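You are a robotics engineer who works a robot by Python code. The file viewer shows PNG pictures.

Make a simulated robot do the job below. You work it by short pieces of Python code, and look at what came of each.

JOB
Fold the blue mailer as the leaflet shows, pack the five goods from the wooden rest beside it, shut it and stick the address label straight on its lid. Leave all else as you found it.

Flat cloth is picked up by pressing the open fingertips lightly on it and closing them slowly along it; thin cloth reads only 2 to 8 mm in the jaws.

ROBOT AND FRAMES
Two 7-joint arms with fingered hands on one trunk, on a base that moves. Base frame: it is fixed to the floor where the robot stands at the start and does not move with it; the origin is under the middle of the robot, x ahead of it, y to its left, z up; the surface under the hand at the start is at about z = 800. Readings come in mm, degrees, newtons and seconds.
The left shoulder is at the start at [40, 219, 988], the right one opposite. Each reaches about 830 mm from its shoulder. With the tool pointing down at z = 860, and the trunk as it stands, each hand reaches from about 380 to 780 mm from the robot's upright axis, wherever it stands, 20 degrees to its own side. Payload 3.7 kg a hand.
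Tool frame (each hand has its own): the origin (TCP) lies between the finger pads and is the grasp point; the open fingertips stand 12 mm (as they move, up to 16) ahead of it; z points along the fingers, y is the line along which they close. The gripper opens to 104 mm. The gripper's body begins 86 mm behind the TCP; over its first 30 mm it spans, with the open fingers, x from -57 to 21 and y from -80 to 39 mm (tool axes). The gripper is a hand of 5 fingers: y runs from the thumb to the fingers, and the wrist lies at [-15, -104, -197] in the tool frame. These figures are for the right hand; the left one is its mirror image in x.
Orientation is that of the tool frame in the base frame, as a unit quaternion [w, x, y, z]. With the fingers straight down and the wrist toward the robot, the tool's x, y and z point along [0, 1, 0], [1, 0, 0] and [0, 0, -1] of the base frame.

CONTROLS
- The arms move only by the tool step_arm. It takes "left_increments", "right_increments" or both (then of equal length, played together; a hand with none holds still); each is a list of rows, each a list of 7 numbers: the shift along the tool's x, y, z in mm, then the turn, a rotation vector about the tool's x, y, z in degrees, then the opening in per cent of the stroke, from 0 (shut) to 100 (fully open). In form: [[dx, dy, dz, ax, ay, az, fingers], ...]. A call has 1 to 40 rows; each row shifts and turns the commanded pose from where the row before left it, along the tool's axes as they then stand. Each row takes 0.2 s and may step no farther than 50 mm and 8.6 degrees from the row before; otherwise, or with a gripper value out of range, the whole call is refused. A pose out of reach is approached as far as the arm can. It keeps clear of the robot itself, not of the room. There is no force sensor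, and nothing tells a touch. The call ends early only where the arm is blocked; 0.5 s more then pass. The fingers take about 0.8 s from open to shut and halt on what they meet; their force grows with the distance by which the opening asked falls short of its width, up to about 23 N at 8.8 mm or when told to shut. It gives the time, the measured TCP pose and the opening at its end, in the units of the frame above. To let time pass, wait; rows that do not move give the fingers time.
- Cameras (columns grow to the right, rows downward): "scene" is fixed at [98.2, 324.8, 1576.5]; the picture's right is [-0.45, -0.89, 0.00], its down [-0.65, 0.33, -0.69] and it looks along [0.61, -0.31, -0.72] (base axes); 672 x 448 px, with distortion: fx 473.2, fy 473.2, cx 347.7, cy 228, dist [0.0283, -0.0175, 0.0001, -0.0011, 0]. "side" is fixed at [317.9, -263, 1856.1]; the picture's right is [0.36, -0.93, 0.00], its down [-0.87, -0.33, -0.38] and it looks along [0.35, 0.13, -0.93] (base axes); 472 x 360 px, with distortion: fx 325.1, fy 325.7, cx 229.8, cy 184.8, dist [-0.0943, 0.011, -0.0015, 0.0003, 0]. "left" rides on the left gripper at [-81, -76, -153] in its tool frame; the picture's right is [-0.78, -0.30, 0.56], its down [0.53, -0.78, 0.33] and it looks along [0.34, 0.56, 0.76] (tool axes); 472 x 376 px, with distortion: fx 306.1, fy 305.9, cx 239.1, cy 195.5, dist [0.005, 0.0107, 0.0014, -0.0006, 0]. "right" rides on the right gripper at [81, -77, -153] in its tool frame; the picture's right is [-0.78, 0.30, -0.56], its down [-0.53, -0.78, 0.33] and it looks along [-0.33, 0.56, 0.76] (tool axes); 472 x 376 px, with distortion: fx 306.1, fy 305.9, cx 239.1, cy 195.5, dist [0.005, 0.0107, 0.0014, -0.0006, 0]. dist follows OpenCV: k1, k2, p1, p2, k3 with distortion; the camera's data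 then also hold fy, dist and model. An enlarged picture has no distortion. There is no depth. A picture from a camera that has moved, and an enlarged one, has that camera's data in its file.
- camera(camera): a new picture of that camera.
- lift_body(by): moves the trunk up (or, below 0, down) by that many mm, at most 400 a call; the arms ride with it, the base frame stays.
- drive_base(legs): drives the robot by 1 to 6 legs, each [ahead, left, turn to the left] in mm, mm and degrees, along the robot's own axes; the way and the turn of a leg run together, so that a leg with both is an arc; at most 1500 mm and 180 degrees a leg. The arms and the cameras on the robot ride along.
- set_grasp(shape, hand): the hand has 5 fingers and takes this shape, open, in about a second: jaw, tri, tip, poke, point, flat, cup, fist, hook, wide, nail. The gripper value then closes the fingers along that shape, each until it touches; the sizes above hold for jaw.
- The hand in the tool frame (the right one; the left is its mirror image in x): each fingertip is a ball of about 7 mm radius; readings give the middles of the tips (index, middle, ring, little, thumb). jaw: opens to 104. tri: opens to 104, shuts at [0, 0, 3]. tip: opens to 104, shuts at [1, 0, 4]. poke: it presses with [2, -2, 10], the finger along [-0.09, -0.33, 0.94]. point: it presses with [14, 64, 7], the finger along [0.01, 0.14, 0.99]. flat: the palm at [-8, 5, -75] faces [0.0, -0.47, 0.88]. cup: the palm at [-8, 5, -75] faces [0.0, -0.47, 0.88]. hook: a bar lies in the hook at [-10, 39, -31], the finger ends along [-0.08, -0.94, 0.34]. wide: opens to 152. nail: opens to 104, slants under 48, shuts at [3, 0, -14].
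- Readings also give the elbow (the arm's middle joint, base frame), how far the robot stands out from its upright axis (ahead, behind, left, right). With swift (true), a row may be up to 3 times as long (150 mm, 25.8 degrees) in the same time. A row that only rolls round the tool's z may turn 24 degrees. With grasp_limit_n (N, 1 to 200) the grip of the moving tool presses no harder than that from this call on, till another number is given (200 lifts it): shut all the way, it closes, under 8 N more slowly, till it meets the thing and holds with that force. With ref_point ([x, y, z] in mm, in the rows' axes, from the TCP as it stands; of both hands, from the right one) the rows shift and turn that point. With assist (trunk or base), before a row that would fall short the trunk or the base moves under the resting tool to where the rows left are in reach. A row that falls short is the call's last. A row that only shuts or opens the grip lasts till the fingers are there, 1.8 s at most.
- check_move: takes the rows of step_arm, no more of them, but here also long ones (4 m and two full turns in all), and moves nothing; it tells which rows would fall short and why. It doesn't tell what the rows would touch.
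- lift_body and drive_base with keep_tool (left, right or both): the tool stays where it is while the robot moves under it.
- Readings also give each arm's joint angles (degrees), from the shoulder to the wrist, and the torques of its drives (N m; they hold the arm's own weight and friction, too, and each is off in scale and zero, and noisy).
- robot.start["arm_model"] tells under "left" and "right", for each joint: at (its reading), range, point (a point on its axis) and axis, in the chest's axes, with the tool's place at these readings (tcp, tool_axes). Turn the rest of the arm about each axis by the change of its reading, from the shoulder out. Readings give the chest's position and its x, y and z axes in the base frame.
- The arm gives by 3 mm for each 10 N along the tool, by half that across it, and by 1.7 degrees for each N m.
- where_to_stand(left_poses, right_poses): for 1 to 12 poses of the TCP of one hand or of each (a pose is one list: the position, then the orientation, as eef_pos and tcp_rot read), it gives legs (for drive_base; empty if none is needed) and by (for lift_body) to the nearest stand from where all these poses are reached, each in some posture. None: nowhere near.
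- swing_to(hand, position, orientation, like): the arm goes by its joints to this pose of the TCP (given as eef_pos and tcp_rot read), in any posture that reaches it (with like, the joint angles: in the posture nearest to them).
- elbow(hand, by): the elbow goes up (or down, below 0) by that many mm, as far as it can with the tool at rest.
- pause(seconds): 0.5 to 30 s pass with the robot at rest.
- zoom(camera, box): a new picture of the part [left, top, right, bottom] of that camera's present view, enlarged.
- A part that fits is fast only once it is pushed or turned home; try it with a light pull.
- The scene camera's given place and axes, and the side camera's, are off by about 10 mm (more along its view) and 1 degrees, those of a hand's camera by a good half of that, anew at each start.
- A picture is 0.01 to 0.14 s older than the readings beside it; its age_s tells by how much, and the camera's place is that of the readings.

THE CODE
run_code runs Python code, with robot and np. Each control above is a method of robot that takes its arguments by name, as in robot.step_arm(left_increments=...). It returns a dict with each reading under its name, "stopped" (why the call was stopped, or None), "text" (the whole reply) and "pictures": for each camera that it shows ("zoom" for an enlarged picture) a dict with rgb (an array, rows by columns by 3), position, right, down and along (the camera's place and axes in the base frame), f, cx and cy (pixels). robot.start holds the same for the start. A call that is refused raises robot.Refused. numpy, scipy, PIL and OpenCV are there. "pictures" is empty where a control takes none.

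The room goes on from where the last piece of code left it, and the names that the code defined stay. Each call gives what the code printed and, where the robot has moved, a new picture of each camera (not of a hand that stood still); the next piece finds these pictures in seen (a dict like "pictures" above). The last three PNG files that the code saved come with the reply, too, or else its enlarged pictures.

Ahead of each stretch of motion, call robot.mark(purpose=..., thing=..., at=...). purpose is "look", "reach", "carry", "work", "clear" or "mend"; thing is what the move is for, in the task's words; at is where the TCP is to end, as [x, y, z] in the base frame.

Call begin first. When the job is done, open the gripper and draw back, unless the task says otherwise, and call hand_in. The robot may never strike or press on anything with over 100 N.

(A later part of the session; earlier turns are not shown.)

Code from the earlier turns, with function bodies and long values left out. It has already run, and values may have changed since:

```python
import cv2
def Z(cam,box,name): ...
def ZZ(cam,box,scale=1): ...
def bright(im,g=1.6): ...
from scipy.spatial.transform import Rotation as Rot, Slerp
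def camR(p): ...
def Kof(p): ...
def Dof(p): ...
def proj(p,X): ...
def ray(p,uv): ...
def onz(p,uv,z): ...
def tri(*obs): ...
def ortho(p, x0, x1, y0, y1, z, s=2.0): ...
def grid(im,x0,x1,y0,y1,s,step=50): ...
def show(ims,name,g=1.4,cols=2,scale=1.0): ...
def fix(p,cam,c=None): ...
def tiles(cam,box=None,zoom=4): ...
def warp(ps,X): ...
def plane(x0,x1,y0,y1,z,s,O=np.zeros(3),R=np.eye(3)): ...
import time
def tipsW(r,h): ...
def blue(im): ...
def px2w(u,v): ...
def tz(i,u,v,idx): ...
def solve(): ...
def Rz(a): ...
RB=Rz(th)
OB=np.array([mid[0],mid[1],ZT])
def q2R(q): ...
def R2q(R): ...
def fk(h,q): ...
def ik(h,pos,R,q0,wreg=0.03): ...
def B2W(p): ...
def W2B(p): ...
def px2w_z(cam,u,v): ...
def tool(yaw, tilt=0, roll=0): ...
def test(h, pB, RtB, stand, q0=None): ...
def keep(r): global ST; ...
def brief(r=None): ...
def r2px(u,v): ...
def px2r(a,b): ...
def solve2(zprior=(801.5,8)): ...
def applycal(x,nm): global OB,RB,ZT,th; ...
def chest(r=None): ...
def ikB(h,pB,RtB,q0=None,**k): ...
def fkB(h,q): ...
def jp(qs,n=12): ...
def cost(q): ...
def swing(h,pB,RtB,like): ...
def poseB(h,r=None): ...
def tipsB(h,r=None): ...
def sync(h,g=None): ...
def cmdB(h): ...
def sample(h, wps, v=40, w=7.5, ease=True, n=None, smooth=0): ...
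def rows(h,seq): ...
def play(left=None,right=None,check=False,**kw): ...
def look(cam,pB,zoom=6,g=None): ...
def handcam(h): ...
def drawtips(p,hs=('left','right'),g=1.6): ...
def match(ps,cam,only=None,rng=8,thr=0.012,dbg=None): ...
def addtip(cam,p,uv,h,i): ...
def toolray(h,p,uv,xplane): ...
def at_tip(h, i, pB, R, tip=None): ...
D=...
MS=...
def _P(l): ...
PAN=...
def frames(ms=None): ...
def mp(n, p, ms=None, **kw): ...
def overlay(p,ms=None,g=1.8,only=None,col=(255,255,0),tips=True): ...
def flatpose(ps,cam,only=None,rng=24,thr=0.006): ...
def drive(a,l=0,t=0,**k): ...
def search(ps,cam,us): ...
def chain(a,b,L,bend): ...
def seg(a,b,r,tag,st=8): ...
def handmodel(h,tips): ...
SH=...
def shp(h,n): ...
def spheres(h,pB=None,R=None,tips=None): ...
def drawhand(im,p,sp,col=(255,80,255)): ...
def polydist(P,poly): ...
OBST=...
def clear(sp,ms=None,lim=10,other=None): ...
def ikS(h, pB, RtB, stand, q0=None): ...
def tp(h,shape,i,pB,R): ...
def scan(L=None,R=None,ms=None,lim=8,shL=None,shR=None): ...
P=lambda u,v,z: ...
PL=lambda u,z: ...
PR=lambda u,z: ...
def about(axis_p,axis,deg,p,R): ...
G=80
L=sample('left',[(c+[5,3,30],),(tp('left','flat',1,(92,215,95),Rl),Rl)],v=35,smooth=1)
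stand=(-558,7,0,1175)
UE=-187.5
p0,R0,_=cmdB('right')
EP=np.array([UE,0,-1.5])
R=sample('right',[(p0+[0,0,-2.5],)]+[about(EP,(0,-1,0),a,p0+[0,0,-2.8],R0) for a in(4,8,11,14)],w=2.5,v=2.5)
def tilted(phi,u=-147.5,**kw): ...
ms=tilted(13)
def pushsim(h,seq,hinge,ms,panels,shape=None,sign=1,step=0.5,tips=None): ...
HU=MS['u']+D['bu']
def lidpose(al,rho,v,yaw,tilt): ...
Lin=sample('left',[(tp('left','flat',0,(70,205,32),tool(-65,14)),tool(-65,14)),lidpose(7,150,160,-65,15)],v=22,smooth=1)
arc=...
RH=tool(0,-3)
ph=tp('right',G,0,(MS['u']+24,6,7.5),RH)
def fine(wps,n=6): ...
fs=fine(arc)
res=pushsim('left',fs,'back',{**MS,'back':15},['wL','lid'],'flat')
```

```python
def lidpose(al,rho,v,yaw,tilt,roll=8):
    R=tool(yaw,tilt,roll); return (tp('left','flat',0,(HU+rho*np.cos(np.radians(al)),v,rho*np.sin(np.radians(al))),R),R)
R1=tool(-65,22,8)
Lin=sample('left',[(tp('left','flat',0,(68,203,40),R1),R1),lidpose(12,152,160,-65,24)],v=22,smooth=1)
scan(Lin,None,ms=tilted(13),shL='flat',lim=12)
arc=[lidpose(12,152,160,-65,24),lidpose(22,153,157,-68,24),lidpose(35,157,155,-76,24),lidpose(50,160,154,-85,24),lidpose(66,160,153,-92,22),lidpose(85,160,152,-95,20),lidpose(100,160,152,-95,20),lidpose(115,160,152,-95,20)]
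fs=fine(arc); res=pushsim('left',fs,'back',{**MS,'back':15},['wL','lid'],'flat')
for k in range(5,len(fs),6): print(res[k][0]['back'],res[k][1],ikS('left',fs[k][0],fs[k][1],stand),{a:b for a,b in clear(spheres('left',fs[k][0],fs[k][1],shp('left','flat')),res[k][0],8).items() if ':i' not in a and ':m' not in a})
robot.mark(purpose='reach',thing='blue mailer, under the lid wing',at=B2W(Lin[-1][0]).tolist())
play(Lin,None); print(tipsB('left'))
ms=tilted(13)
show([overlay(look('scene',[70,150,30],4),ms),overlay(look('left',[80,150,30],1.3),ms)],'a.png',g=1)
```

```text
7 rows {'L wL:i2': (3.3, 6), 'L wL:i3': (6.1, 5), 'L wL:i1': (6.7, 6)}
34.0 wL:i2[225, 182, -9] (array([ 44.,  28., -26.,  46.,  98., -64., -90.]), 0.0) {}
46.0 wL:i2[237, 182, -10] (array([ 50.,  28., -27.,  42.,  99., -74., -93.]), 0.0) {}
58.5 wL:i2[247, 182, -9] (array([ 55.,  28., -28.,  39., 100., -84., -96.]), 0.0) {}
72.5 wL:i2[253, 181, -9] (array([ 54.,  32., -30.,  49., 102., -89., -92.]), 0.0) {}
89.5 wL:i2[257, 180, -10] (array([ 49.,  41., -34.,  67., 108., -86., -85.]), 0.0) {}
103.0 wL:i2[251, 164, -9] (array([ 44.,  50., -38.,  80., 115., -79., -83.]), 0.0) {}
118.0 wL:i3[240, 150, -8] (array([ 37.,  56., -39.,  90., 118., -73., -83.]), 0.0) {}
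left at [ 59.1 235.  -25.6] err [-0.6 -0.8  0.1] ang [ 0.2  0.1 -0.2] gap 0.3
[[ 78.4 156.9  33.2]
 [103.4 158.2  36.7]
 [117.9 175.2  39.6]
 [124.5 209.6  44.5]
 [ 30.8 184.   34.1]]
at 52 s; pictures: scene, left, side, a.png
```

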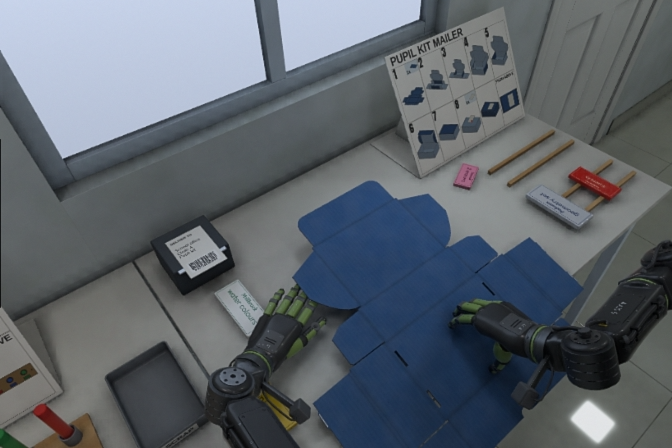

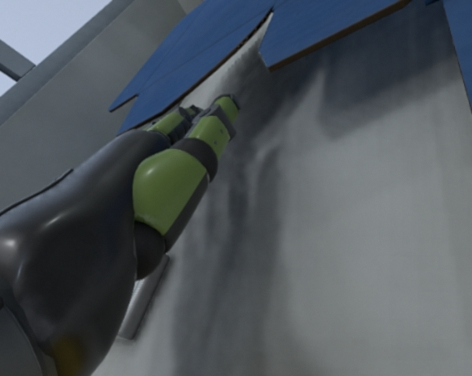

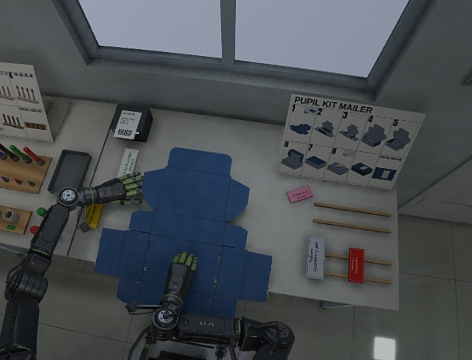

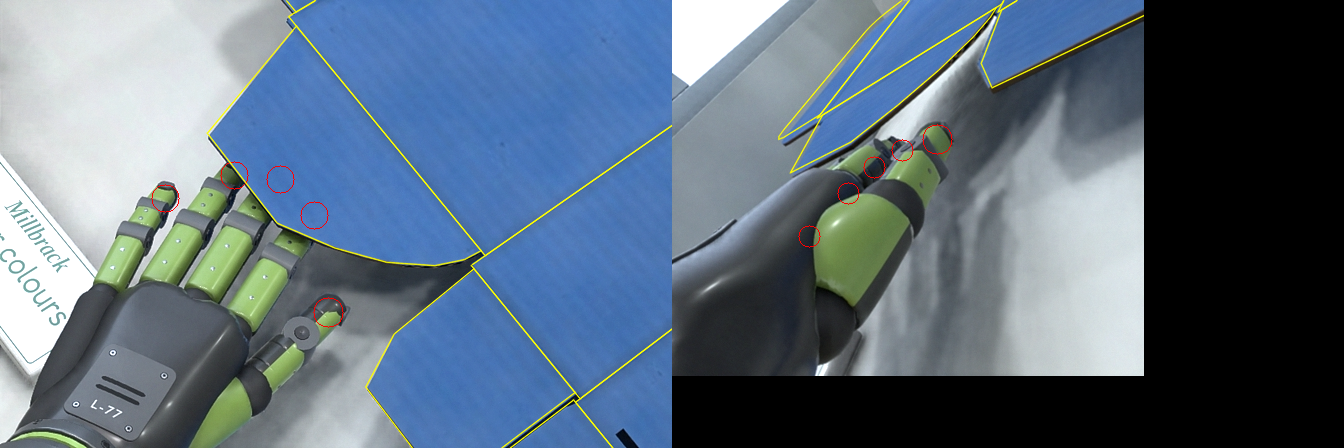

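```python
robot.mark(purpose='work',thing='blue mailer, back wall (fold up)',at=B2W(arc[-1][0]).tolist())
RH=tool(0,-4); ph=tp('right',G,0,(MS['u']+24,6,3.5),RH)
R=sample('right',[(ph,RH,G)],n=6)
L=[(*cmdB('left')[:2],100)]*3+sample('left',arc[1:4],v=14,smooth=1)
play(L,R); print(tipsB('left')[0],tipsB('right')[[0,1,4]]); brief()
MS['back']=58
show([overlay(look('scene',[-20,0,100],1.6)),overlay(look('left',[0,150,130],1.0)),overlay(look('side',[-20,0,100],2.2)),overlay(look('right',[0,0,100],1))],'a.png',g=1)
```

```text
left at [ 40.7 233.5  64.2] err [-0.3  1.3 -1.1] ang [0.5 0.1 0. ] gap 0.3
right at [-169.8   -0.5   15.4] err [ 1.4 -0.2  4.6] ang [ 0.1 -1.2  0.2] gap 81.4
[ 34.2 154.  121.8] [[-121.1    6.2    8.5]
 [-121.4  -11.1    9.5]
 [-218.6   -1.1   14.4]]
left B [ 40.7 233.5  64.2] gap 0.3 flat q [57.0, 32.0, -42.0, 41.0, 112.0, -79.0, -96.0] tq [16.97, 2.58, 3.38, 3.56, 2.07, -0.6, 0.23]
right B [-169.8   -0.5   15.4] gap 81.4 jaw q [42.0, 18.0, -73.0, 116.0, 13.0, -100.0, 75.0] tq [8.73, -2.21, 2.19, 3.38, 0.56, -0.35, -0.03]
t 54.3 base [4.1, -139.7, 11.5] chest [4.6, -141.4, 1174.3]
at 54 s; pictures: scene, right, left, side, a.png
```

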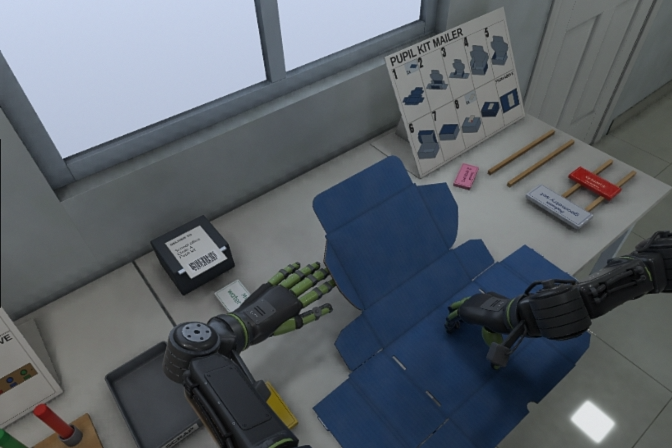

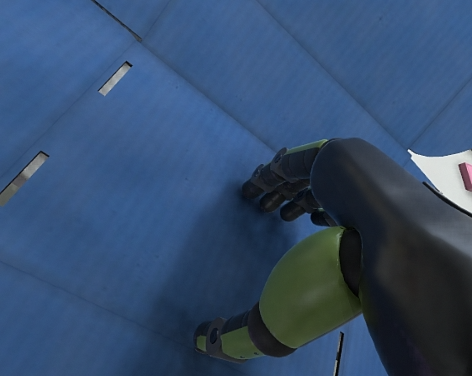

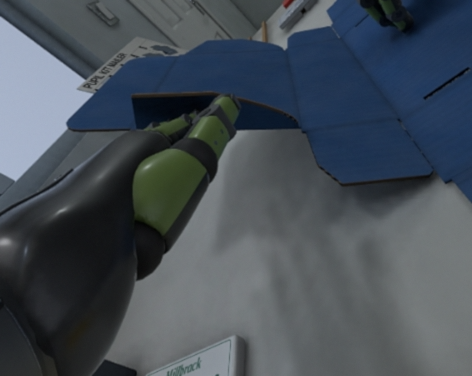

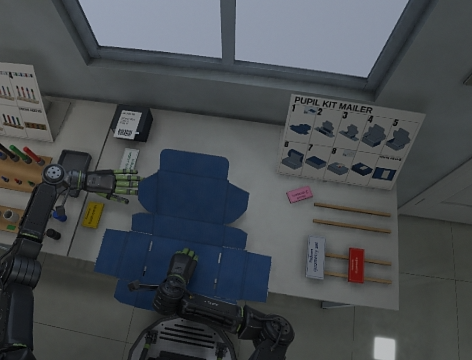

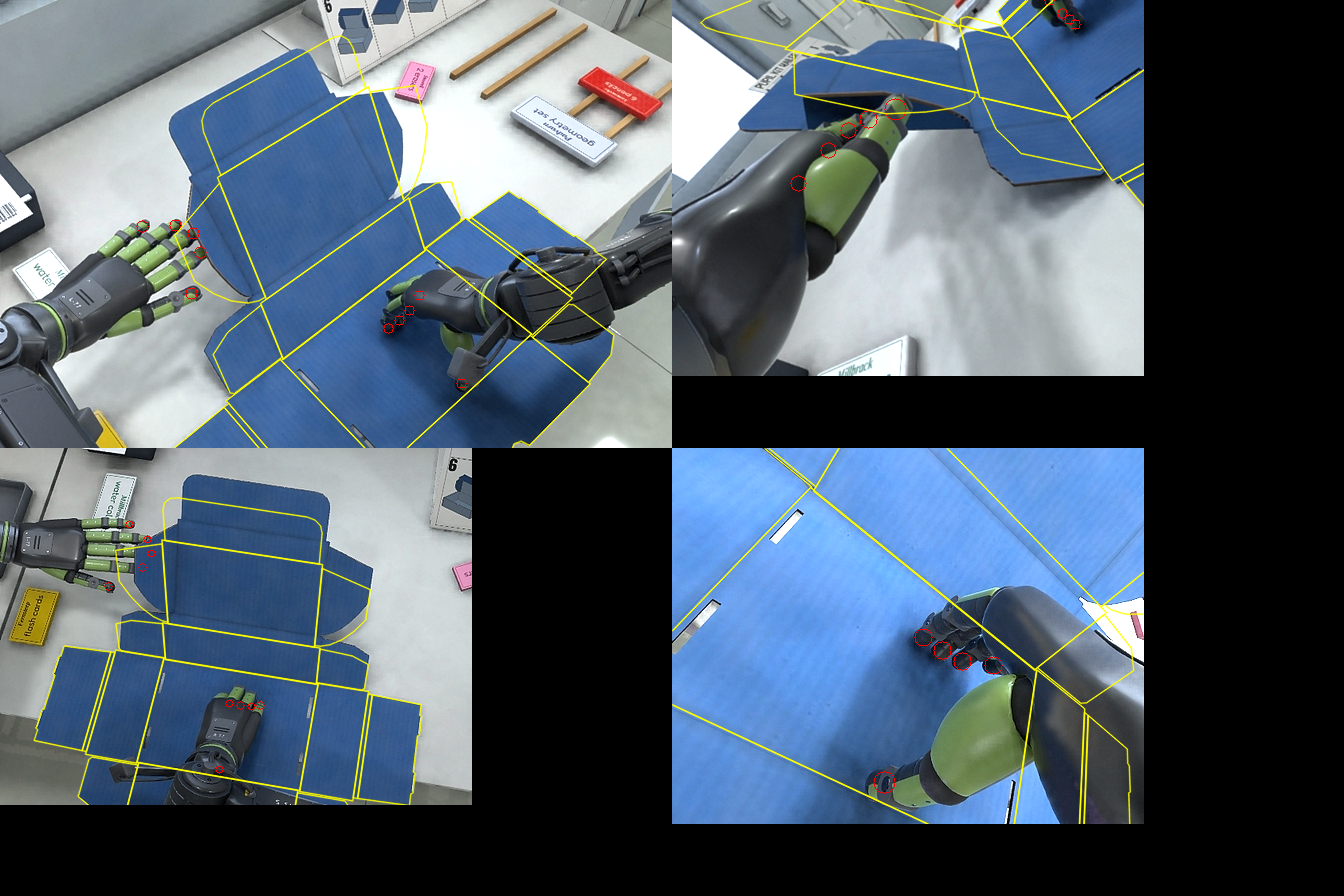

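```python
EDG={}
for n,(_,_,poly) in PAN.items():
    A=[];Tn=[]
    for a,b in zip(poly,np.roll(poly,-1,0)):
        Ln=np.linalg.norm(b-a); m=max(1,int(Ln/5))
        for t in (np.arange(m)+.5)/m: A.append(a+(b-a)*t); Tn.append((b-a)/Ln)
    EDG[n]=(np.array(A)+[0,0,-0.75],np.array(Tn))
def prep(p):
    f=np.log(p['rgb'].astype(np.float32)+6); ch=[f.mean(2),(f[...,2]-f[...,0])*0.8]; G=[]
    for s in(0.9,2.2):
        g=[]
        for c in ch:
            b=cv2.GaussianBlur(c,(0,0),s); g+=[cv2.Sobel(b,cv2.CV_32F,1,0)/8*s,cv2.Sobel(b,cv2.CV_32F,0,1)/8*s]
        G.append(np.dstack(g))
    p['G']=G; return p
def visible(p,Q,F,own,occ):
    c=W2B(p['position']); d=Q-c; vis=np.ones(len(Q),bool); Ln=np.linalg.norm(d,axis=1)
    for n,(R,t) in F.items():
        if n==own: continue
        o=(c-t)@R; dd=d@R; s=(-0.75-o[2])/np.where(abs(dd[:,2])<1e-6,1e-6,dd[:,2]); m=(s>0)&((1-s)*Ln>4)&vis
        if m.any():
            X=o+dd[m]*s[m,None]; vis[np.where(m)[0][polydist(X,PAN[n][2])<1e-3]]=False
    if occ is not None:
        P,r=occ; e=d/Ln[:,None]; w=P-c; keepm=np.linalg.norm(w,axis=1)>r+25; w=w[keepm]; r=r[keepm]; al=e@w.T; d2=(w*w).sum(1)[None]-al**2
        vis&=~((d2<(r+1.5)**2)&(al>0)&(al<Ln[:,None]+r)).any(1)
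    return vis
def occl():
    P=[];r=[]
    for h in('left','right'):
        s=spheres(h); P.append(s[0]); r.append(s[1]); J=fkB(h,ST[h+'_joint angles'])[2]
        for a,b in((J[1],J[3]),(J[3],J[5])): P.append(np.linspace(a,b,10)); r.append(np.full(10,48.))
    return np.vstack(P),np.concatenate(r)
def escore(ps,ms,panels,lev,vis=None,occ=None,ret=False):
    F=frames(ms); tot=0; V={}
    for k,p in enumerate(ps):
        G=p['G'][lev]; H,W=G.shape[:2]
        for n in panels:
            R,t=F[n]; Q=EDG[n][0]@R.T+t; X=OB+Q@RB.T; uv=proj(p,X); tv=proj(p,X+EDG[n][1]@R.T@RB.T)-uv; ln=np.linalg.norm(tv,axis=1)+1e-9; nx,ny=-tv[:,1]/ln,tv[:,0]/ln
            dv=X-p['position']; ok=(uv[:,0]>2)&(uv[:,0]<W-3)&(uv[:,1]>2)&(uv[:,1]<H-3)&(dv@p['along']>0.55*np.linalg.norm(dv,axis=1))
            if not ok.any(): V[k,n]=ok; continue
            v=vis[k,n] if vis else visible(p,Q,F,n,occ); V[k,n]=v; ok&=v
            if not ok.any(): continue
            g=cv2.remap(G,uv[ok,0].astype(np.float32)[None],uv[ok,1].astype(np.float32)[None],cv2.INTER_LINEAR)[0]
            a=np.hypot(g[:,0]*nx[ok]+g[:,1]*ny[ok],g[:,2]*nx[ok]+g[:,3]*ny[ok]); b=np.hypot(g[:,0]*ny[ok]-g[:,1]*nx[ok],g[:,2]*ny[ok]-g[:,3]*nx[ok])
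            e=np.maximum(a-b,0); tot+=(e/(e+0.03)-0.1).sum()
    return (tot,V) if ret else tot
def kids(n): return [n]+[m for k in PAN if PAN[k][0]==n for m in kids(k)]
def fit(ps,scans,free=(),ms=None,set_=True):
    ms=dict(ms or MS); occ=occl(); ps=[p if 'G' in p else prep(p) for p in ps]
    for n,(lo,hi,*pan) in scans.items():
        pan=pan[0] if pan else [n]; vals=np.arange(lo,hi+.1,1.5 if n in PAN else (0.4 if n=='a' else 1.0)); sc=[escore(ps,{**ms,n:v},pan,1,occ=occ) for v in vals]; ms[n]=float(vals[int(np.argmax(sc))])
    keys=list(dict.fromkeys(list(scans)+list(free))); pan=list(PAN) if any(k not in PAN for k in keys) else list({m for k in keys for m in kids(k)})
    for lev,steps in((1,(2,1)),(0,(1,0.5,0.25))):
        _,V=escore(ps,ms,pan,lev,occ=occ,ret=True)
        for st in steps:
            for rep in range(2):
                for k in keys:
                    pk=kids(k) if k in PAN else pan; s_=st*(1 if k in PAN else (0.2 if k in('a','rx','ry') else 0.6)); cur=escore(ps,ms,pk,lev,V)
                    for sg in(1,-1):
                        for it in range(4):
                            m2={**ms,k:ms[k]+sg*s_}; s2=escore(ps,m2,pk,lev,V)
                            if s2>cur: ms,cur=m2,s2
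                            else: break
    print({k:round(ms[k],1) for k in keys})
    if set_: MS.update(ms)
    return ms
def views(c=None,zs=1.9,zd=2.6,hands=('left','right')):
    c=c if c is not None else [MS['u']+40,MS['v'],70]
    return [look('scene',c,zs),look('side',c,zd)]+[fix(robot.camera(camera=h)['pictures'][h],h) for h in hands]
def disp(ps,name='a.png',**k): show([overlay(p,**k) for p in ps],name,g=1)
t0=time.time(); ps=views()
fit(ps,{'back':(15,60,['back','bL','bR']),'lid':(-5,40,['lid','tuck','wR']),'wL':(0,80)},free=('u','v','a','tuck','wR')); print(time.time()-t0); disp(ps)
```

```text
{'back': 38.5, 'lid': 3.0, 'wL': 49.2, 'u': np.float64(-148.8), 'v': np.float64(4.0), 'a': np.float64(-0.3), 'tuck': 2.2, 'wR': -1.2}
8.072434186935425
at 54 s; pictures: a.png
```

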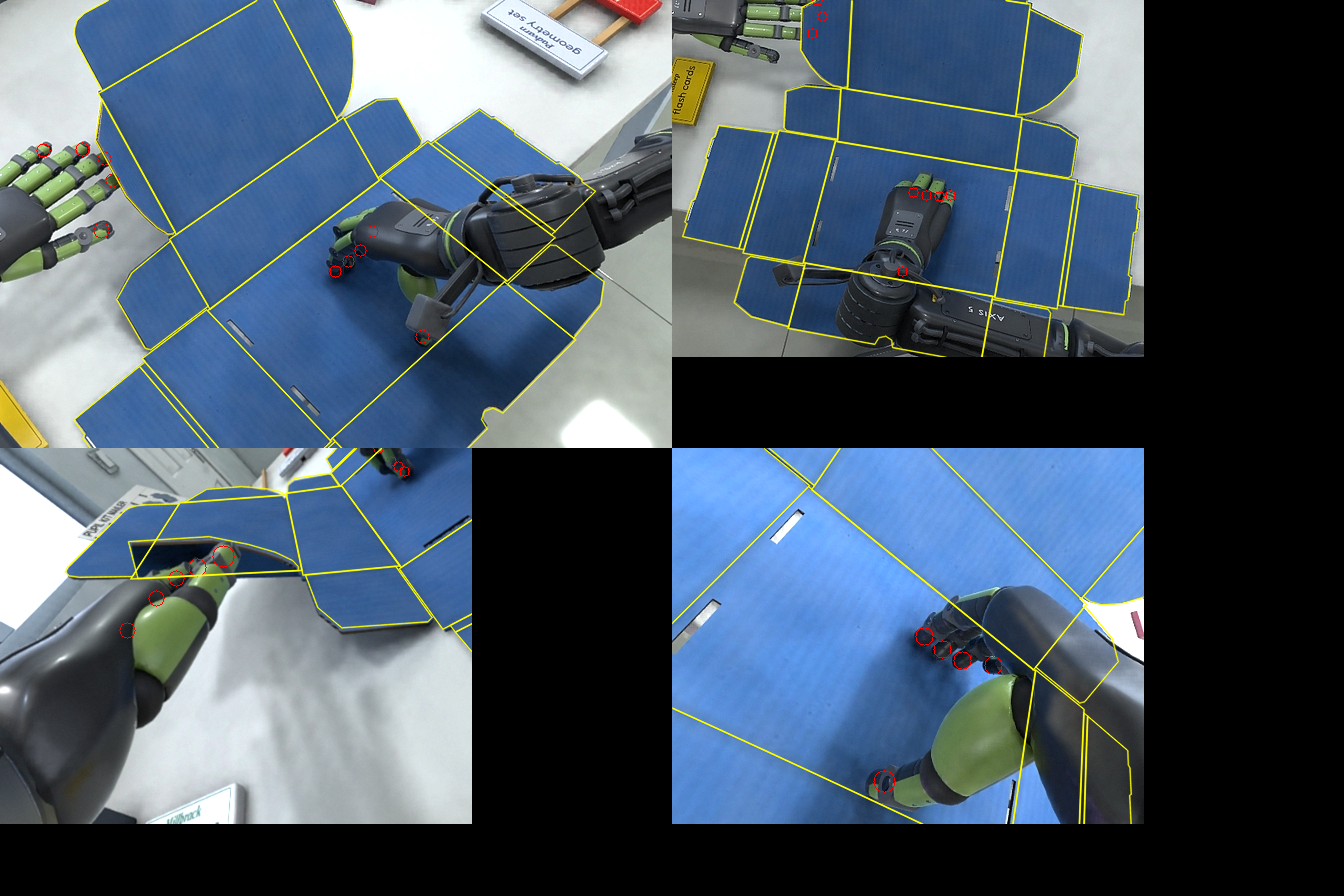

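```python
HU=MS['u']+D['bu']; TL=np.array(ST['left_fingertips']); print(TL)
def lidpose2(al,rho,v,yaw,tilt,roll,off=-7):
    R=tool(yaw,tilt,roll); a=np.radians(al)
    return (np.array([HU+rho*np.cos(a)-off*np.sin(a),v,rho*np.sin(a)+off*np.cos(a)])-R@TL[0],R)
for al in(45,65,90,115):
  for rho,yaw,roll in((125,-90,8),(125,-100,25),(130,-110,25),(150,-110,35),(110,-100,25)):
    p,R=lidpose2(al,rho,124,yaw,24,roll); sp=spheres('left',p,R,TL); o=[]
    for w in(25,49):
        c=clear(sp,{**MS,'back':al,'wL':w},12); o.append((min([b for a,b in c.items() if ':t' in a] or [12]),min([b for a,b in c.items() if ':t' not in a] or [12])))
    print(al,rho,yaw,roll,o,*ikS('left',p,R,stand,np.array(ST['left_joint angles'])))
```

```text
[[-10.4  95.1 -23.2]
 [ 11.  105.9 -20.1]
 [ 31.9  98.5 -23.6]
 [ 54.4  74.4 -36.6]
 [-40.9  55.6 -46.9]]
45 125 -90 8 [(3.7, 1.7), (12, 4.2)] [  59.   24.  -43.   26.  111.  -82. -107.] 0.0
45 125 -100 25 [(10.2, 1.7), (12, 4.2)] [  56.   24.  -39.   30.  113.  -79. -122.] 0.0
45 130 -110 25 [(12, 3.5), (12, 4.4)] [  67.   16.  -38.    8.  106.  -88. -135.] 19.9
45 150 -110 35 [(12, 4.3), (12, 4.7)] [  67.   17.  -36.    8.  111.  -85. -141.] 11.3
45 110 -100 25 [(4.8, 0.9), (4.8, 3.6)] [  53.   26.  -39.   35.  113.  -77. -121.] 0.0
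65 125 -90 8 [(-2.4, 3.3), (12, 4.1)] [ 51.  34. -42.  53. 113. -77. -94.] 0.0
65 125 -100 25 [(3.6, 3.1), (12, 4.1)] [  48.   34.  -38.   55.  113.  -74. -109.] 0.0
65 130 -110 25 [(8.4, 3.5), (12, 4.3)] [  60.   25.  -41.   30.  113.  -88. -123.] 0.0
65 150 -110 35 [(7.9, 4.5), (12, 5.1)] [  54.   29.  -36.   44.  115.  -80. -123.] 0.0
65 110 -100 25 [(11.9, 2.3), (12, 3.6)] [  46.   34.  -37.   56.  114.  -73. -110.] 0.0
90 125 -90 8 [(-9.0, 3.4), (12, 4.1)] [ 42.  44. -40.  74. 115. -72. -86.] 0.0
90 125 -100 25 [(-4.3, 3.4), (12, 4.1)] [  38.   43.  -35.   75.  115.  -68. -101.] 0.0
90 130 -110 25 [(3.1, 3.6), (12, 4.3)] [  47.   37.  -38.   61.  116.  -81. -109.] 0.0
90 150 -110 35 [(0.9, 4.6), (12, 5.1)] [  41.   40.  -33.   72.  117.  -73. -111.] 0.0
90 110 -100 25 [(4.6, 2.7), (12, 3.6)] [  37.   42.  -35.   73.  115.  -68. -104.] 0.0
115 125 -90 8 [(-5.8, 3.6), (12, 4.2)] [ 33.  52. -39.  88. 117. -65. -84.] 0.0
115 125 -100 25 [(-6.6, 3.6), (12, 4.2)] [  28.   50.  -33.   89.  117.  -63. -100.] 0.0
115 130 -110 25 [(2.3, 3.9), (12, 4.4)] [  37.   45.  -36.   78.  118.  -75. -106.] 0.0
115 150 -110 35 [(-1.8, 4.8), (12, 5.2)] [  28.   48.  -28.   88.  119.  -67. -109.] 0.0
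115 110 -100 25 [(-4.0, 2.9), (12, 3.6)] [  28.   48.  -33.   86.  116.  -63. -102.] 0.0
at 54 s; pictures: none, as the robot has not moved
```

```python
w=[lidpose2(43,135,136,-94,24,16,2),lidpose2(46,125,122,-100,24,24,-9),lidpose2(58,125,121,-105,24,25,-9),lidpose2(70,125,121,-110,24,25,-9),lidpose2(82,125,121,-112,24,25,-9)]
L=sample('left',w,v=14,w=5,smooth=1); play(L,None); print(tipsB('left')[[0,1,4]],tipsB('right')[[0,1,4]]); brief()
ps=views(); fit(ps,{'back':(55,95,['back','bL','bR']),'lid':(-5,40,['lid','tuck','wR']),'wL':(0,80)},free=('u','v','a','tuck','wR')); disp(ps)
```

```text
left at [  3.1 188.2  68.5] err [-1.4  0.1 -0.1] ang [ 0.1 -0.3 -0.5] gap 96.0
[[-47.8 122.3 123. ]
 [-30.2 106.5 131. ]
 [-65.3 172.4 113.7]] [[-121.1    5.5    8.3]
 [-121.8  -12.     8.9]
 [-218.7   -1.4   14.4]]
left B [  3.1 188.2  68.5] gap 96.0 flat q [53.0, 32.0, -41.0, 49.0, 115.0, -86.0, -115.0] tq [15.4, 3.63, 2.99, 2.85, 1.45, -0.28, 0.28]
right B [-169.9   -1.    15.3] gap 80.9 jaw q [42.0, 18.0, -73.0, 116.0, 13.0, -100.0, 75.0] tq [9.78, -2.18, 1.84, 3.79, 0.29, -0.01, 0.0]
t 56.8 base [4.1, -139.7, 11.5] chest [2.6, -142.7, 1173.9]
{'back': 95.8, 'lid': 5.8, 'wL': 7.0, 'u': np.float64(-149.7), 'v': np.float64(1.2), 'a': np.float64(-2.8), 'tuck': 0.8, 'wR': 5.8}
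at 57 s; pictures: scene, left, side, a.png
```

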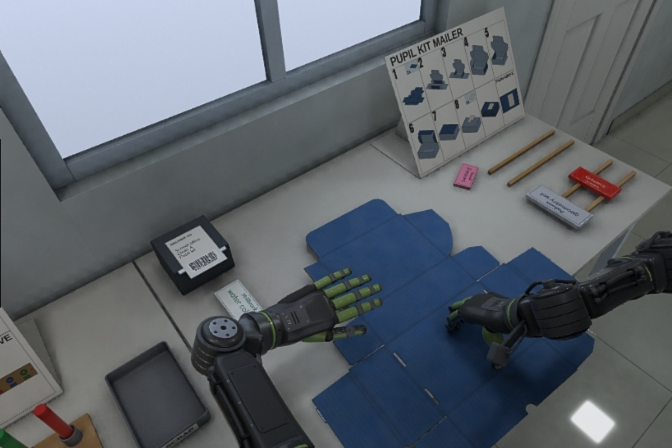

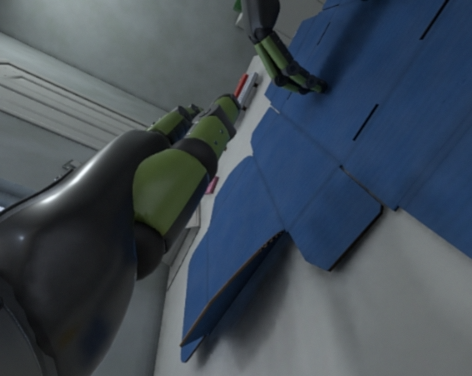

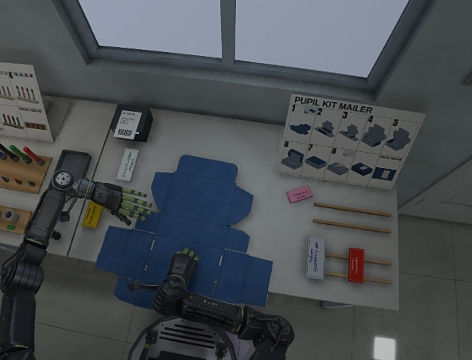

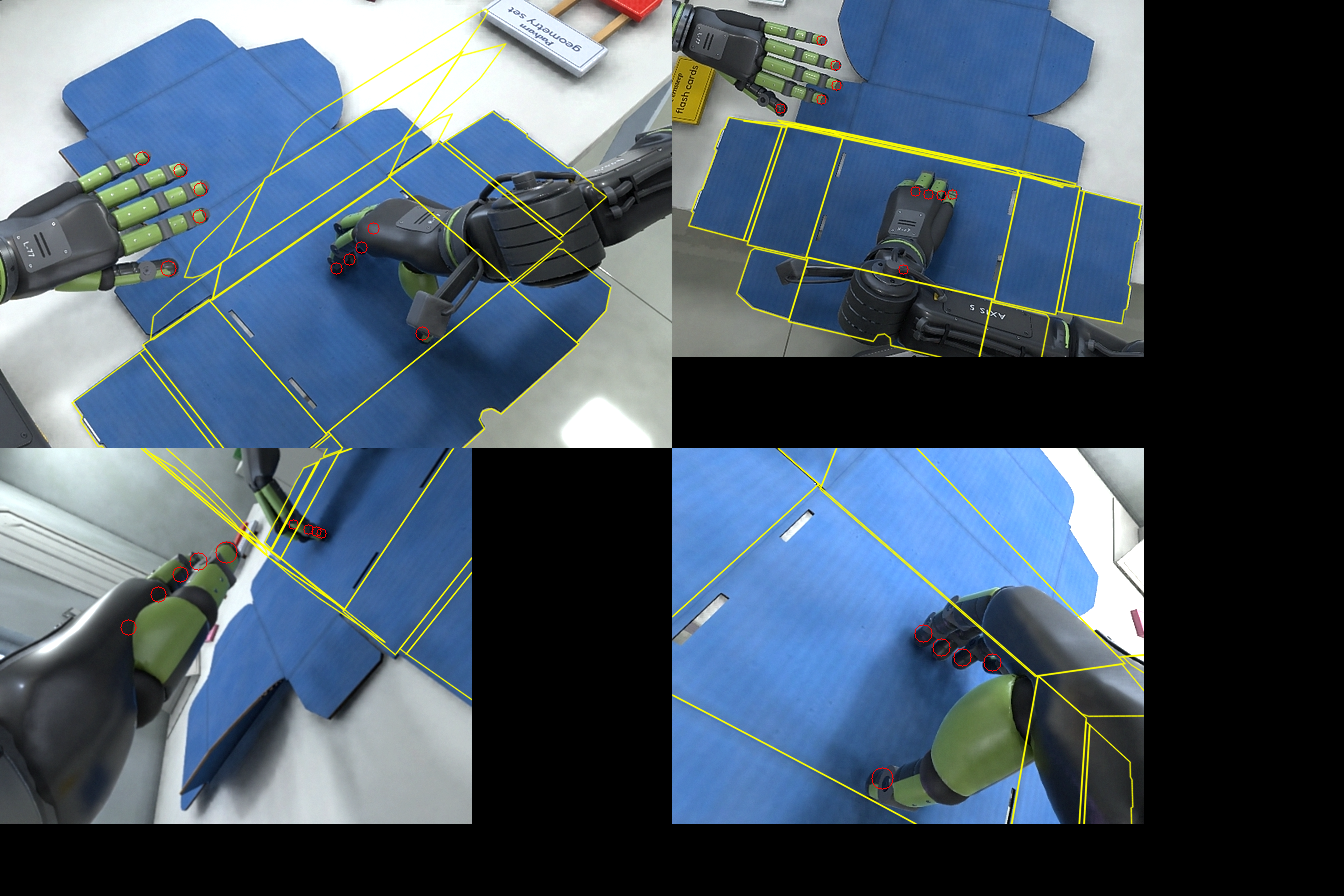

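```python
MS.update(back=10,lid=0,wL=40,tuck=0,wR=0)
ps=views([-20,0,30],1.7,2.2); fit(ps,{'back':(-2,40,['back','bL','bR']),'lid':(-20,30,['lid','tuck','wR']),'wL':(0,100)},free=('u','v','a','tuck','wR')); disp(ps)
```

```text
{'back': 3.5, 'lid': 0.0, 'wL': 41.0, 'u': np.float64(-149.5), 'v': np.float64(0.1), 'a': np.float64(-3.2), 'tuck': 1.5, 'wR': 2.8}
at 57 s; pictures: a.png
```

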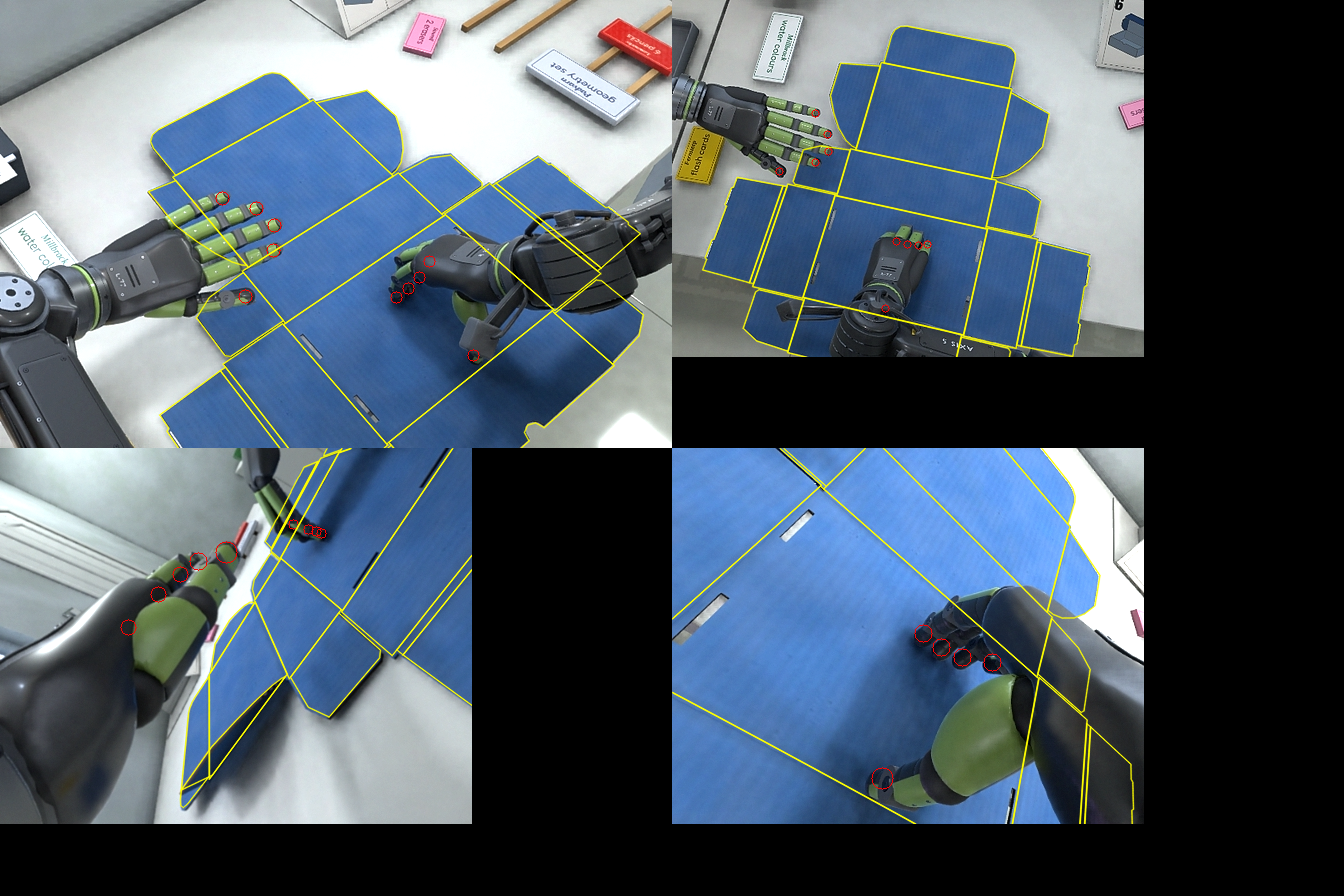

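```python
def lidframe(ms):
    R,t=frames(ms)['lid']; return R,t
def palmpose(ms,ub,vb,delta,psi,gap=0.0,rollo=0,panel='lid',tips=None):
    # middle fingertip on the outer face of the panel at flat-blank point (ub,vb); palm faces the panel
    tips=TL if tips is None else tips
    Rp,t=frames(ms)[panel]; d,s_=np.radians(delta),np.radians(psi)
    f0=np.array([np.sin(s_),-np.cos(s_),0]); n0=np.array([0,0,1.]); f=f0*np.cos(d)+n0*np.sin(d); n=-f0*np.sin(d)+n0*np.cos(d)
    ft=np.array([0,0.85,0.527]); nt=np.array([0,-0.527,0.85])
    R=Rp@np.c_[f,n,np.cross(f,n)]@Rot.from_euler('x',rollo,degrees=True).as_matrix()@np.c_[ft,nt,np.cross(ft,nt)].T
    U,_,Vt=np.linalg.svd(R); R=U@Vt
    return Rp@np.array([ub,vb,-1.5-7-gap])+t-R@tips[1],R
def tilted(phi,base=None,**kw):
    b=dict(base or MS); Q=Rot.from_euler('y',-phi,degrees=True).as_matrix(); t=Q@(np.array([b['u'],b['v'],0])-EP)+EP
    Rb=Q@Rz(np.radians(b['a'])); e=Rot.from_matrix(Rb).as_euler('xyz',degrees=True)
    return {**b,'u':t[0],'v':t[1],'z':t[2],'rx':e[0],'ry':e[1],'a':e[2],**kw}
ms=tilted(22)
for ub,dl,psi in((250,-20,25),(250,-12,25),(240,-12,30),(260,-15,35),(250,-5,30)):
    p,R=palmpose(ms,ub,88,dl,psi,gap=8); print(ub,dl,psi,ikS('left',p,R,stand,np.array([50,30,-40,60,90,-60,60.])),clear(spheres('left',p,R,TL),ms,10))
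Rr=tool(45,3,-6); FR_=shp('right','flat'); ph=tp('right','flat',1,(MS['u']+18,-15,7),Rr); spR=spheres('right',ph,Rr,FR_)
for al,ub,dl,psi in((50,235,-5,20),(75,215,8,12),(100,195,15,5),(125,185,20,0),(145,185,20,-5),(152,185,20,-5)):
    m={**MS,'back':al,'lid':3}; p,R=palmpose(m,ub,75,dl,psi); sp=spheres('left',p,R,TL)
    print(al,ikS('left',p,R,stand,np.array([50,30,-40,60,90,-60,0.])),clear(sp,m,5),{a:b for a,b in clear(spR,m,10,sp).items() if a[:4] not in('base','tabl','fron')})
```

```text
250 -20 25 (array([ 36.,  17., -14.,  53., 124., -71.,  60.]), 0.0) {'lid:i2': 4.2, 'lid:i3': 0.9, 'lid:m1': 4.9, 'lid:m2': -3.1, 'lid:m3': 1.3, 'lid:r1': 1.3, 'lid:r2': -6.2, 'lid:r3': -2.0, 'lid:l2': 0.4, 'lid:l3': -7.1, 'wL:i2': 3.9, 'wL:i3': 1.4, 'wL:m1': -0.3, 'wL:m2': -2.9, 'wL:m3': 4.6, 'wL:r1': -4.8, 'wL:r2': -6.5, 'wL:r3': 4.5, 'wL:l2': 0.5, 'wL:l3': 0.2}
250 -12 25 (array([ 43.,  13., -10.,  35., 127., -84.,  49.]), 0.0) {'lid:i2': 7.3, 'lid:i3': 2.3, 'lid:m1': 7.5, 'lid:m2': 0.7, 'lid:m3': 3.8, 'lid:r1': 3.7, 'lid:r2': -1.6, 'lid:r3': 1.5, 'lid:l2': 7.1, 'lid:l3': -2.4, 'wL:i2': 7.2, 'wL:i3': 4.0, 'wL:m1': 5.3, 'wL:m2': 0.8, 'wL:m3': 6.2, 'wL:r1': 1.6, 'wL:r2': -1.1, 'wL:r3': 6.0, 'wL:l2': 7.2, 'wL:l3': 4.3, 'bL:l1': 8.2, 'bL:palm': 8.9, 'flash:wrist': 0.9}
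240 -12 30 (array([ 34.,  13.,  -8.,  47., 128., -78.,  51.]), 0.0) {'lid:i2': 7.7, 'lid:i3': 2.3, 'lid:m1': 5.9, 'lid:m2': 0.6, 'lid:m3': 3.8, 'lid:r1': 0.3, 'lid:r2': -2.7, 'lid:r3': 1.5, 'lid:l2': 7.0, 'lid:l3': -2.4, 'wL:i2': 7.5, 'wL:i3': 3.6, 'wL:m1': 4.1, 'wL:m2': 0.9, 'wL:m3': 6.7, 'wL:r1': -0.8, 'wL:r2': -2.7, 'wL:r3': 8.0, 'wL:l2': 7.5, 'wL:l3': 7.1, 'bL:l1': -7.4, 'bL:palm': -8.2, 'iL:ring': 4.5, 'iL:wrist': -10.6, 'table:wrist': 3.8, 'flash:wrist': -12.7}
260 -15 35 (array([ 31.,  12.,  -7.,  54., 127., -68.,  54.]), 0.0) {'lid:i2': 6.7, 'lid:i3': 1.7, 'lid:m1': 2.7, 'lid:m2': -1.0, 'lid:m3': 2.9, 'lid:r1': -4.8, 'lid:r2': -5.3, 'lid:r3': 0.2, 'lid:l1': 9.2, 'lid:l2': 4.4, 'lid:l3': -4.2, 'wL:i2': 6.5, 'wL:i3': 2.8, 'wL:m1': 0.7, 'wL:m2': -1.2, 'wL:m3': 6.6, 'wL:r1': -5.7, 'wL:r2': -4.7, 'wL:r3': 9.7, 'wL:l1': 8.3, 'wL:l2': 5.0, 'wL:l3': 8.8, 'bL:l1': 7.8, 'bL:palm': 2.5, 'iL:ring': 4.9, 'iL:wrist': -18.1, 'flash:wrist': 0.9}
250 -5 30 (array([ 48.,   9.,  -5.,  16., 128., -94.,  38.]), 0.0) {'lid:i3': 3.5, 'lid:m1': 9.2, 'lid:m2': 4.0, 'lid:m3': 6.1, 'lid:r1': 4.6, 'lid:r2': 2.4, 'lid:r3': 4.7, 'lid:l3': 1.8, 'wL:i3': 4.6, 'wL:m1': 8.7, 'wL:m2': 4.2, 'wL:m3': 8.4, 'wL:r1': 4.4, 'wL:r2': 2.5, 'wL:r3': 9.8, 'bL:l1': 0.2, 'bL:palm': -1.6, 'iL:wrist': 4.1, 'table:wrist': -22.2, 'flash:wrist': -38.7}
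50 (array([  53.,   11.,  -22.,    8.,  134., -110.,   11.]), 17.5) {'lid:i2': -1.0, 'lid:i3': -4.5, 'lid:m1': -3.3, 'lid:m2': -4.6, 'lid:m3': -1.9, 'lid:r1': -5.1, 'lid:r2': -5.9, 'lid:r3': -3.3, 'lid:l2': 4.9, 'lid:l3': -6.2, 'wL:i2': 0.0, 'wL:i3': 1.5, 'wL:m1': -3.7, 'wL:m2': -3.5, 'wL:r1': -5.5, 'wL:r2': -4.5, 'bL:l1': -1.5, 'bL:palm': 0.4, 'table:wrist': -27.4, 'flash:wrist': -43.9} {}
75 (array([  57.,   20.,  -71.,   21.,  164., -115.,  -16.]), 43.7) {'lid:i3': -2.0, 'lid:m2': 0.9, 'lid:m3': -0.5, 'lid:r2': 1.1, 'lid:r3': -0.3, 'lid:l3': 1.9, 'wL:m2': 4.0, 'wL:r2': 4.0, 'table:wrist': -0.3, 'flash:wrist': -0.6} {}
100 (array([  67.,   21.,  -98.,   26.,  164., -115.,  -46.]), 19.9) {'lid:i3': -0.7, 'lid:m2': 3.2, 'lid:m3': -0.5, 'lid:r2': 4.3, 'lid:r3': 0.7} {}
125 (array([  53.,   30.,  -54.,   54.,  118., -107.,  -46.]), 0.0) {'back:r3': 4.1, 'lid:i3': 0.3, 'lid:m2': 4.7, 'lid:m3': -0.5, 'lid:r3': 1.4} {'lid:l1': 9.5}
145 (array([ 38.,  41., -43.,  83., 107., -90., -47.]), 0.0) {'back:r3': 4.7, 'lid:i3': 0.3, 'lid:m2': 4.7, 'lid:m3': -0.5, 'lid:r3': 1.4} {'back:r1': 2.3, 'back:r2': 3.0, 'back:r3': 8.2, 'back:l1': 6.4, 'back:l2': -7.7, 'back:l3': -6.2, 'lid:m1': 7.6, 'lid:r1': -2.5, 'lid:r2': 0.8, 'lid:l1': -9.7, 'lid:l2': -4.4, 'lid:l3': 1.8, 'lid:palm': -14.7, 'lid:ring': -8.0, 'tuck:palm': 5.7, 'tuck:ring': -3.3, 'tuck:wrist': 8.7, 'tuck:boom': 4.7, 'wR:l1': -6.5, 'wR:palm': -20.0, 'wR:ring': -24.4}
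152 (array([ 34.,  44., -42.,  88., 104., -85., -51.]), 0.0) {'back:r3': 4.7, 'lid:i3': 0.3, 'lid:m2': 4.7, 'lid:m3': -0.5, 'lid:r3': 1.4} {'back:m1': 9.4, 'back:m2': 6.9, 'back:m3': 9.9, 'back:r1': -2.5, 'back:r2': -6.4, 'back:r3': 0.3, 'back:l2': 0.6, 'back:l3': -5.1, 'lid:i1': 0.4, 'lid:i2': 2.1, 'lid:m1': -8.2, 'lid:m2': 3.0, 'lid:r1': -10.0, 'lid:r2': -9.0, 'lid:r3': 7.2, 'lid:l1': 5.2, 'lid:l2': 4.7, 'lid:l3': 6.3, 'lid:t1': -10.0, 'lid:t2': 7.8, 'lid:palm': -15.7, 'lid:ring': 6.9, 'tuck:palm': 4.6, 'tuck:cam': -22.6, 'tuck:boom': -7.6, 'wR:l1': 5.5, 'wR:t1': -5.2, 'wR:palm': -8.6, 'wR:ring': -1.7}
at 57 s; pictures: none, as the robot has not moved
```

```python
robot.mark(purpose='mend',thing='blue mailer, lid wing (take it as a handle)',at=B2W([95,110,62]).tolist())
keep(robot.set_grasp(shape='tip',hand='left')); sync('left',100); print(ST['left_fingertips'],ST['left_finger_gap'])
TT=np.array(ST['left_fingertips'])
def tipshape(h,g):
    t=TT.copy()*[1 if h=='left' else -1,1,1]; t[0]=[t[0,0],7+51*g/100,4-2*g/100]; t[4]=[0,-8-51*g/100,3-g/100]; return t
_shp=shp
def shp(h,n):
    if isinstance(n,tuple): return tipshape(h,n[1])
    return _shp(h,n)
def crank(al,w=88,roll=-42,ub=243,d=52,tilt=2,lidang=2):
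    m={**MS,'back':al,'lid':lidang,'wL':w}; X=mp('wL',(ub,111.8+d,-0.75),m); R=tool(-90+MS['a'],tilt,roll); return X-R@np.array([0,0,4.]),R,m
for roll in(-42,42): print(roll,(tool(-90,0,roll)@np.array([15,-104,-197])))
for al in(3,20,45,70,90,105,115,120):
    p,R,m=crank(al,roll=42); sp=spheres('left',p,R,tipshape('left',0))
    print(al,p.round(0),ikS('left',p,R,stand,np.array(ST['left_joint angles'])),{a:b for a,b in clear(sp,m,8,spheres('right')).items() if a not in('wL:i3','wL:t3')})
```

```text
[[-1.7, 58.7, 2.0], [8.9, -2.6, -41.9], [25.3, -7.0, -49.1], [36.9, -9.1, -55.4], [-9.2, -52.1, 4.3]] 93.5
-42 [143.  104.  136.4]
42 [-120.7  104.   156.4]
3 [ 92. 100.  66.] (array([ 49.,  24., -45.,  71.,  74., -48., -87.]), 0.0) {'wL:m2': 2.5, 'wL:m3': 4.0}
20 [ 66. 102. 109.] (array([ 48.,  27., -41.,  83.,  68., -55., -78.]), 0.0) {'wL:m2': 4.3, 'wL:m3': 5.8}
45 [  9. 105. 156.] (array([ 45.,  34., -38., 101.,  65., -61., -65.]), 0.0) {'wL:m2': 2.2, 'wL:m3': 3.7, 'wL:r2': 5.3}
70 [-63. 109. 173.] (array([ 39.,  40., -34., 119.,  62., -65., -55.]), 0.0) {'wL:m2': -4.7, 'wL:m3': -3.2, 'wL:r2': -7.4, 'wL:r3': -2.0, 'wL:l2': 4.0, 'wL:l3': 5.7}
90 [-122.  112.  164.] (array([ 27.,  41., -27., 131.,  58., -69., -52.]), 0.0) {'wL:m2': -7.2, 'wL:m3': -7.0, 'wL:r1': 7.6, 'wL:r2': -8.0, 'wL:r3': -1.7, 'wL:l2': 1.4, 'wL:l3': 4.3}
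105 [-162.  115.  145.] (array([ 12.,  29., -14., 138.,  52., -79., -60.]), 0.0) {'wL:m2': -7.5, 'wL:m3': -7.5, 'wL:r1': 7.2, 'wL:r2': -8.4, 'wL:r3': -1.3, 'wL:l1': 6.2, 'wL:l2': -4.8, 'wL:l3': 0.7, 'HAND i1/cam': -4.0}
115 [-185.  116.  126.] (array([  4.,  27., -11., 142.,  50., -79., -65.]), 0.0) {'wL:m2': -7.7, 'wL:m3': -7.4, 'wL:r1': 7.0, 'wL:r2': -8.6, 'wL:r3': -1.1, 'wL:l1': 4.6, 'wL:l2': -9.0, 'wL:l3': -0.2, 'HAND i1/cam': -18.4}
120 [-195.  117.  115.] (array([ -0.,  26., -11., 143.,  48., -77., -67.]), 0.0) {'tuck:l1': 5.8, 'wL:m2': -7.8, 'wL:m3': -7.2, 'wL:r1': 6.9, 'wL:r2': -8.7, 'wL:r3': -1.0, 'wL:l1': 3.3, 'wL:l2': -9.0, 'wL:l3': -0.1, 'HAND m1/cam': -19.6}
at 58 s; pictures: scene, side
```

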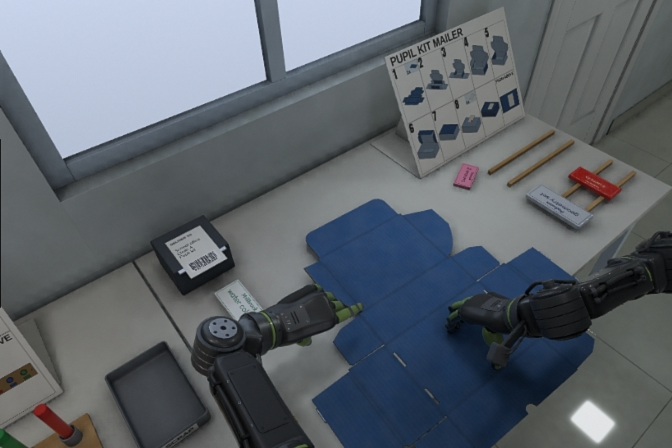

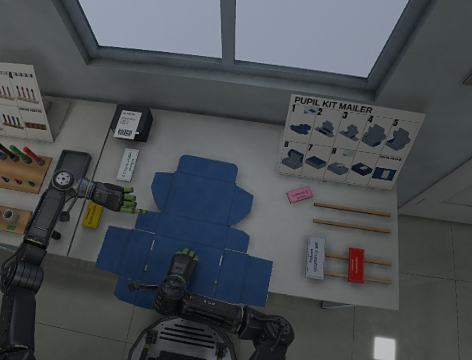

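```python
G=80; RH=tool(0,-4); ph=tp('right',G,0,(MS['u']+14,-42,3.5),RH); spR=spheres('right',ph+[0,0,4.5],RH)
UBP=266
for al in(3,45,70,90,105,115,120):
    p,R,m=crank(al,roll=40,ub=UBP,d=53); sp=spheres('left',p,R,tipshape('left',0))
    print(al,p.round(0),ikS('left',p,R,stand,np.array(ST['left_joint angles'])),{a:b for a,b in clear(sp,m,8,spR).items() if a not in('wL:i3','wL:t3')},{a:b for a,b in clear(spR,m,6).items() if a[:4] not in('base','tabl','fron')})
p1,R1,m1=crank(3.5,w=88,roll=40,ub=UBP,d=53,lidang=0)
X=mp('wL',(UBP,111.8+53,-0.75)); print('wing pt now',X,'edge',mp('wL',(UBP,180.6,0)))
Rg=tool(-90+MS['a'],12,40); pg=X+[0,2,2]-Rg@np.array([0,0,4.])
c=cmdB('left')[0]
L=sample('left',[((c+pg)/2+[-10,5,50],None,80),(pg+Rg@np.array([0,0,-38]),Rg,58),(pg,Rg,58)],v=28,smooth=1)
c=cmdB('right')[0]; R=sample('right',[(c+[0,-4,11],),(ph+[0,4,11],RH),(ph,RH)],v=16)
for k,(p,Rr_,g) in enumerate(L): print(k,clear(spheres('left',p,Rr_,tipshape('left',g)),None,9))
```

```text
3 [115.  99.  69.] (array([ 55.,  22., -48.,  61.,  80., -49., -91.]), 0.0) {'wL:m2': 3.8, 'wL:m3': 5.3} {}
45 [ 24. 104. 173.] (array([ 52.,  33., -41.,  96.,  69., -62., -65.]), 0.0) {'wL:m2': 2.8, 'wL:m3': 4.3} {}
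70 [-57. 109. 196.] (array([ 44.,  39., -34., 117.,  66., -69., -53.]), 0.0) {'wL:m2': 0.1, 'wL:m3': 1.6} {}
90 [-123.  113.  187.] (array([ 32.,  40., -27., 131.,  62., -73., -48.]), 0.0) {'wL:m2': 2.2, 'wL:m3': 3.7} {}
105 [-169.  115.  166.] (array([ 17.,  32., -15., 140.,  56., -82., -53.]), 0.0) {'wL:m2': 1.5, 'wL:m3': 3.0, 'wL:r2': 7.1} {}
115 [-196.  117.  146.] (array([ 11.,  39., -18., 144.,  54., -74., -51.]), 1.3) {'wL:m2': -0.1, 'wL:m3': 1.4, 'wL:r2': 2.7, 'wL:r3': 7.2} {}
120 [-208.  117.  134.] (array([  6.,  37., -15., 144.,  54., -75., -56.]), 6.9) {'tuck:l1': 3.0, 'tuck:palm': 5.3, 'wL:m2': -1.2, 'wL:m3': 0.3, 'wL:r1': 7.9, 'wL:r2': 0.1, 'wL:r3': 5.0, 'wL:l2': 6.7} {'back:r1': 6.0, 'back:l1': 5.5, 'back:l2': 5.8, 'lid:l1': 1.6, 'lid:l2': 2.6, 'tuck:wrist': -5.3}
wing pt now [122.1 136.9  45.4] edge [122.1 148.3  56.3]
0 {}
1 {}
2 {}
3 {}
4 {}
5 {}
6 {}
7 {}
8 {}
at 58 s; pictures: none, as the robot has not moved
```

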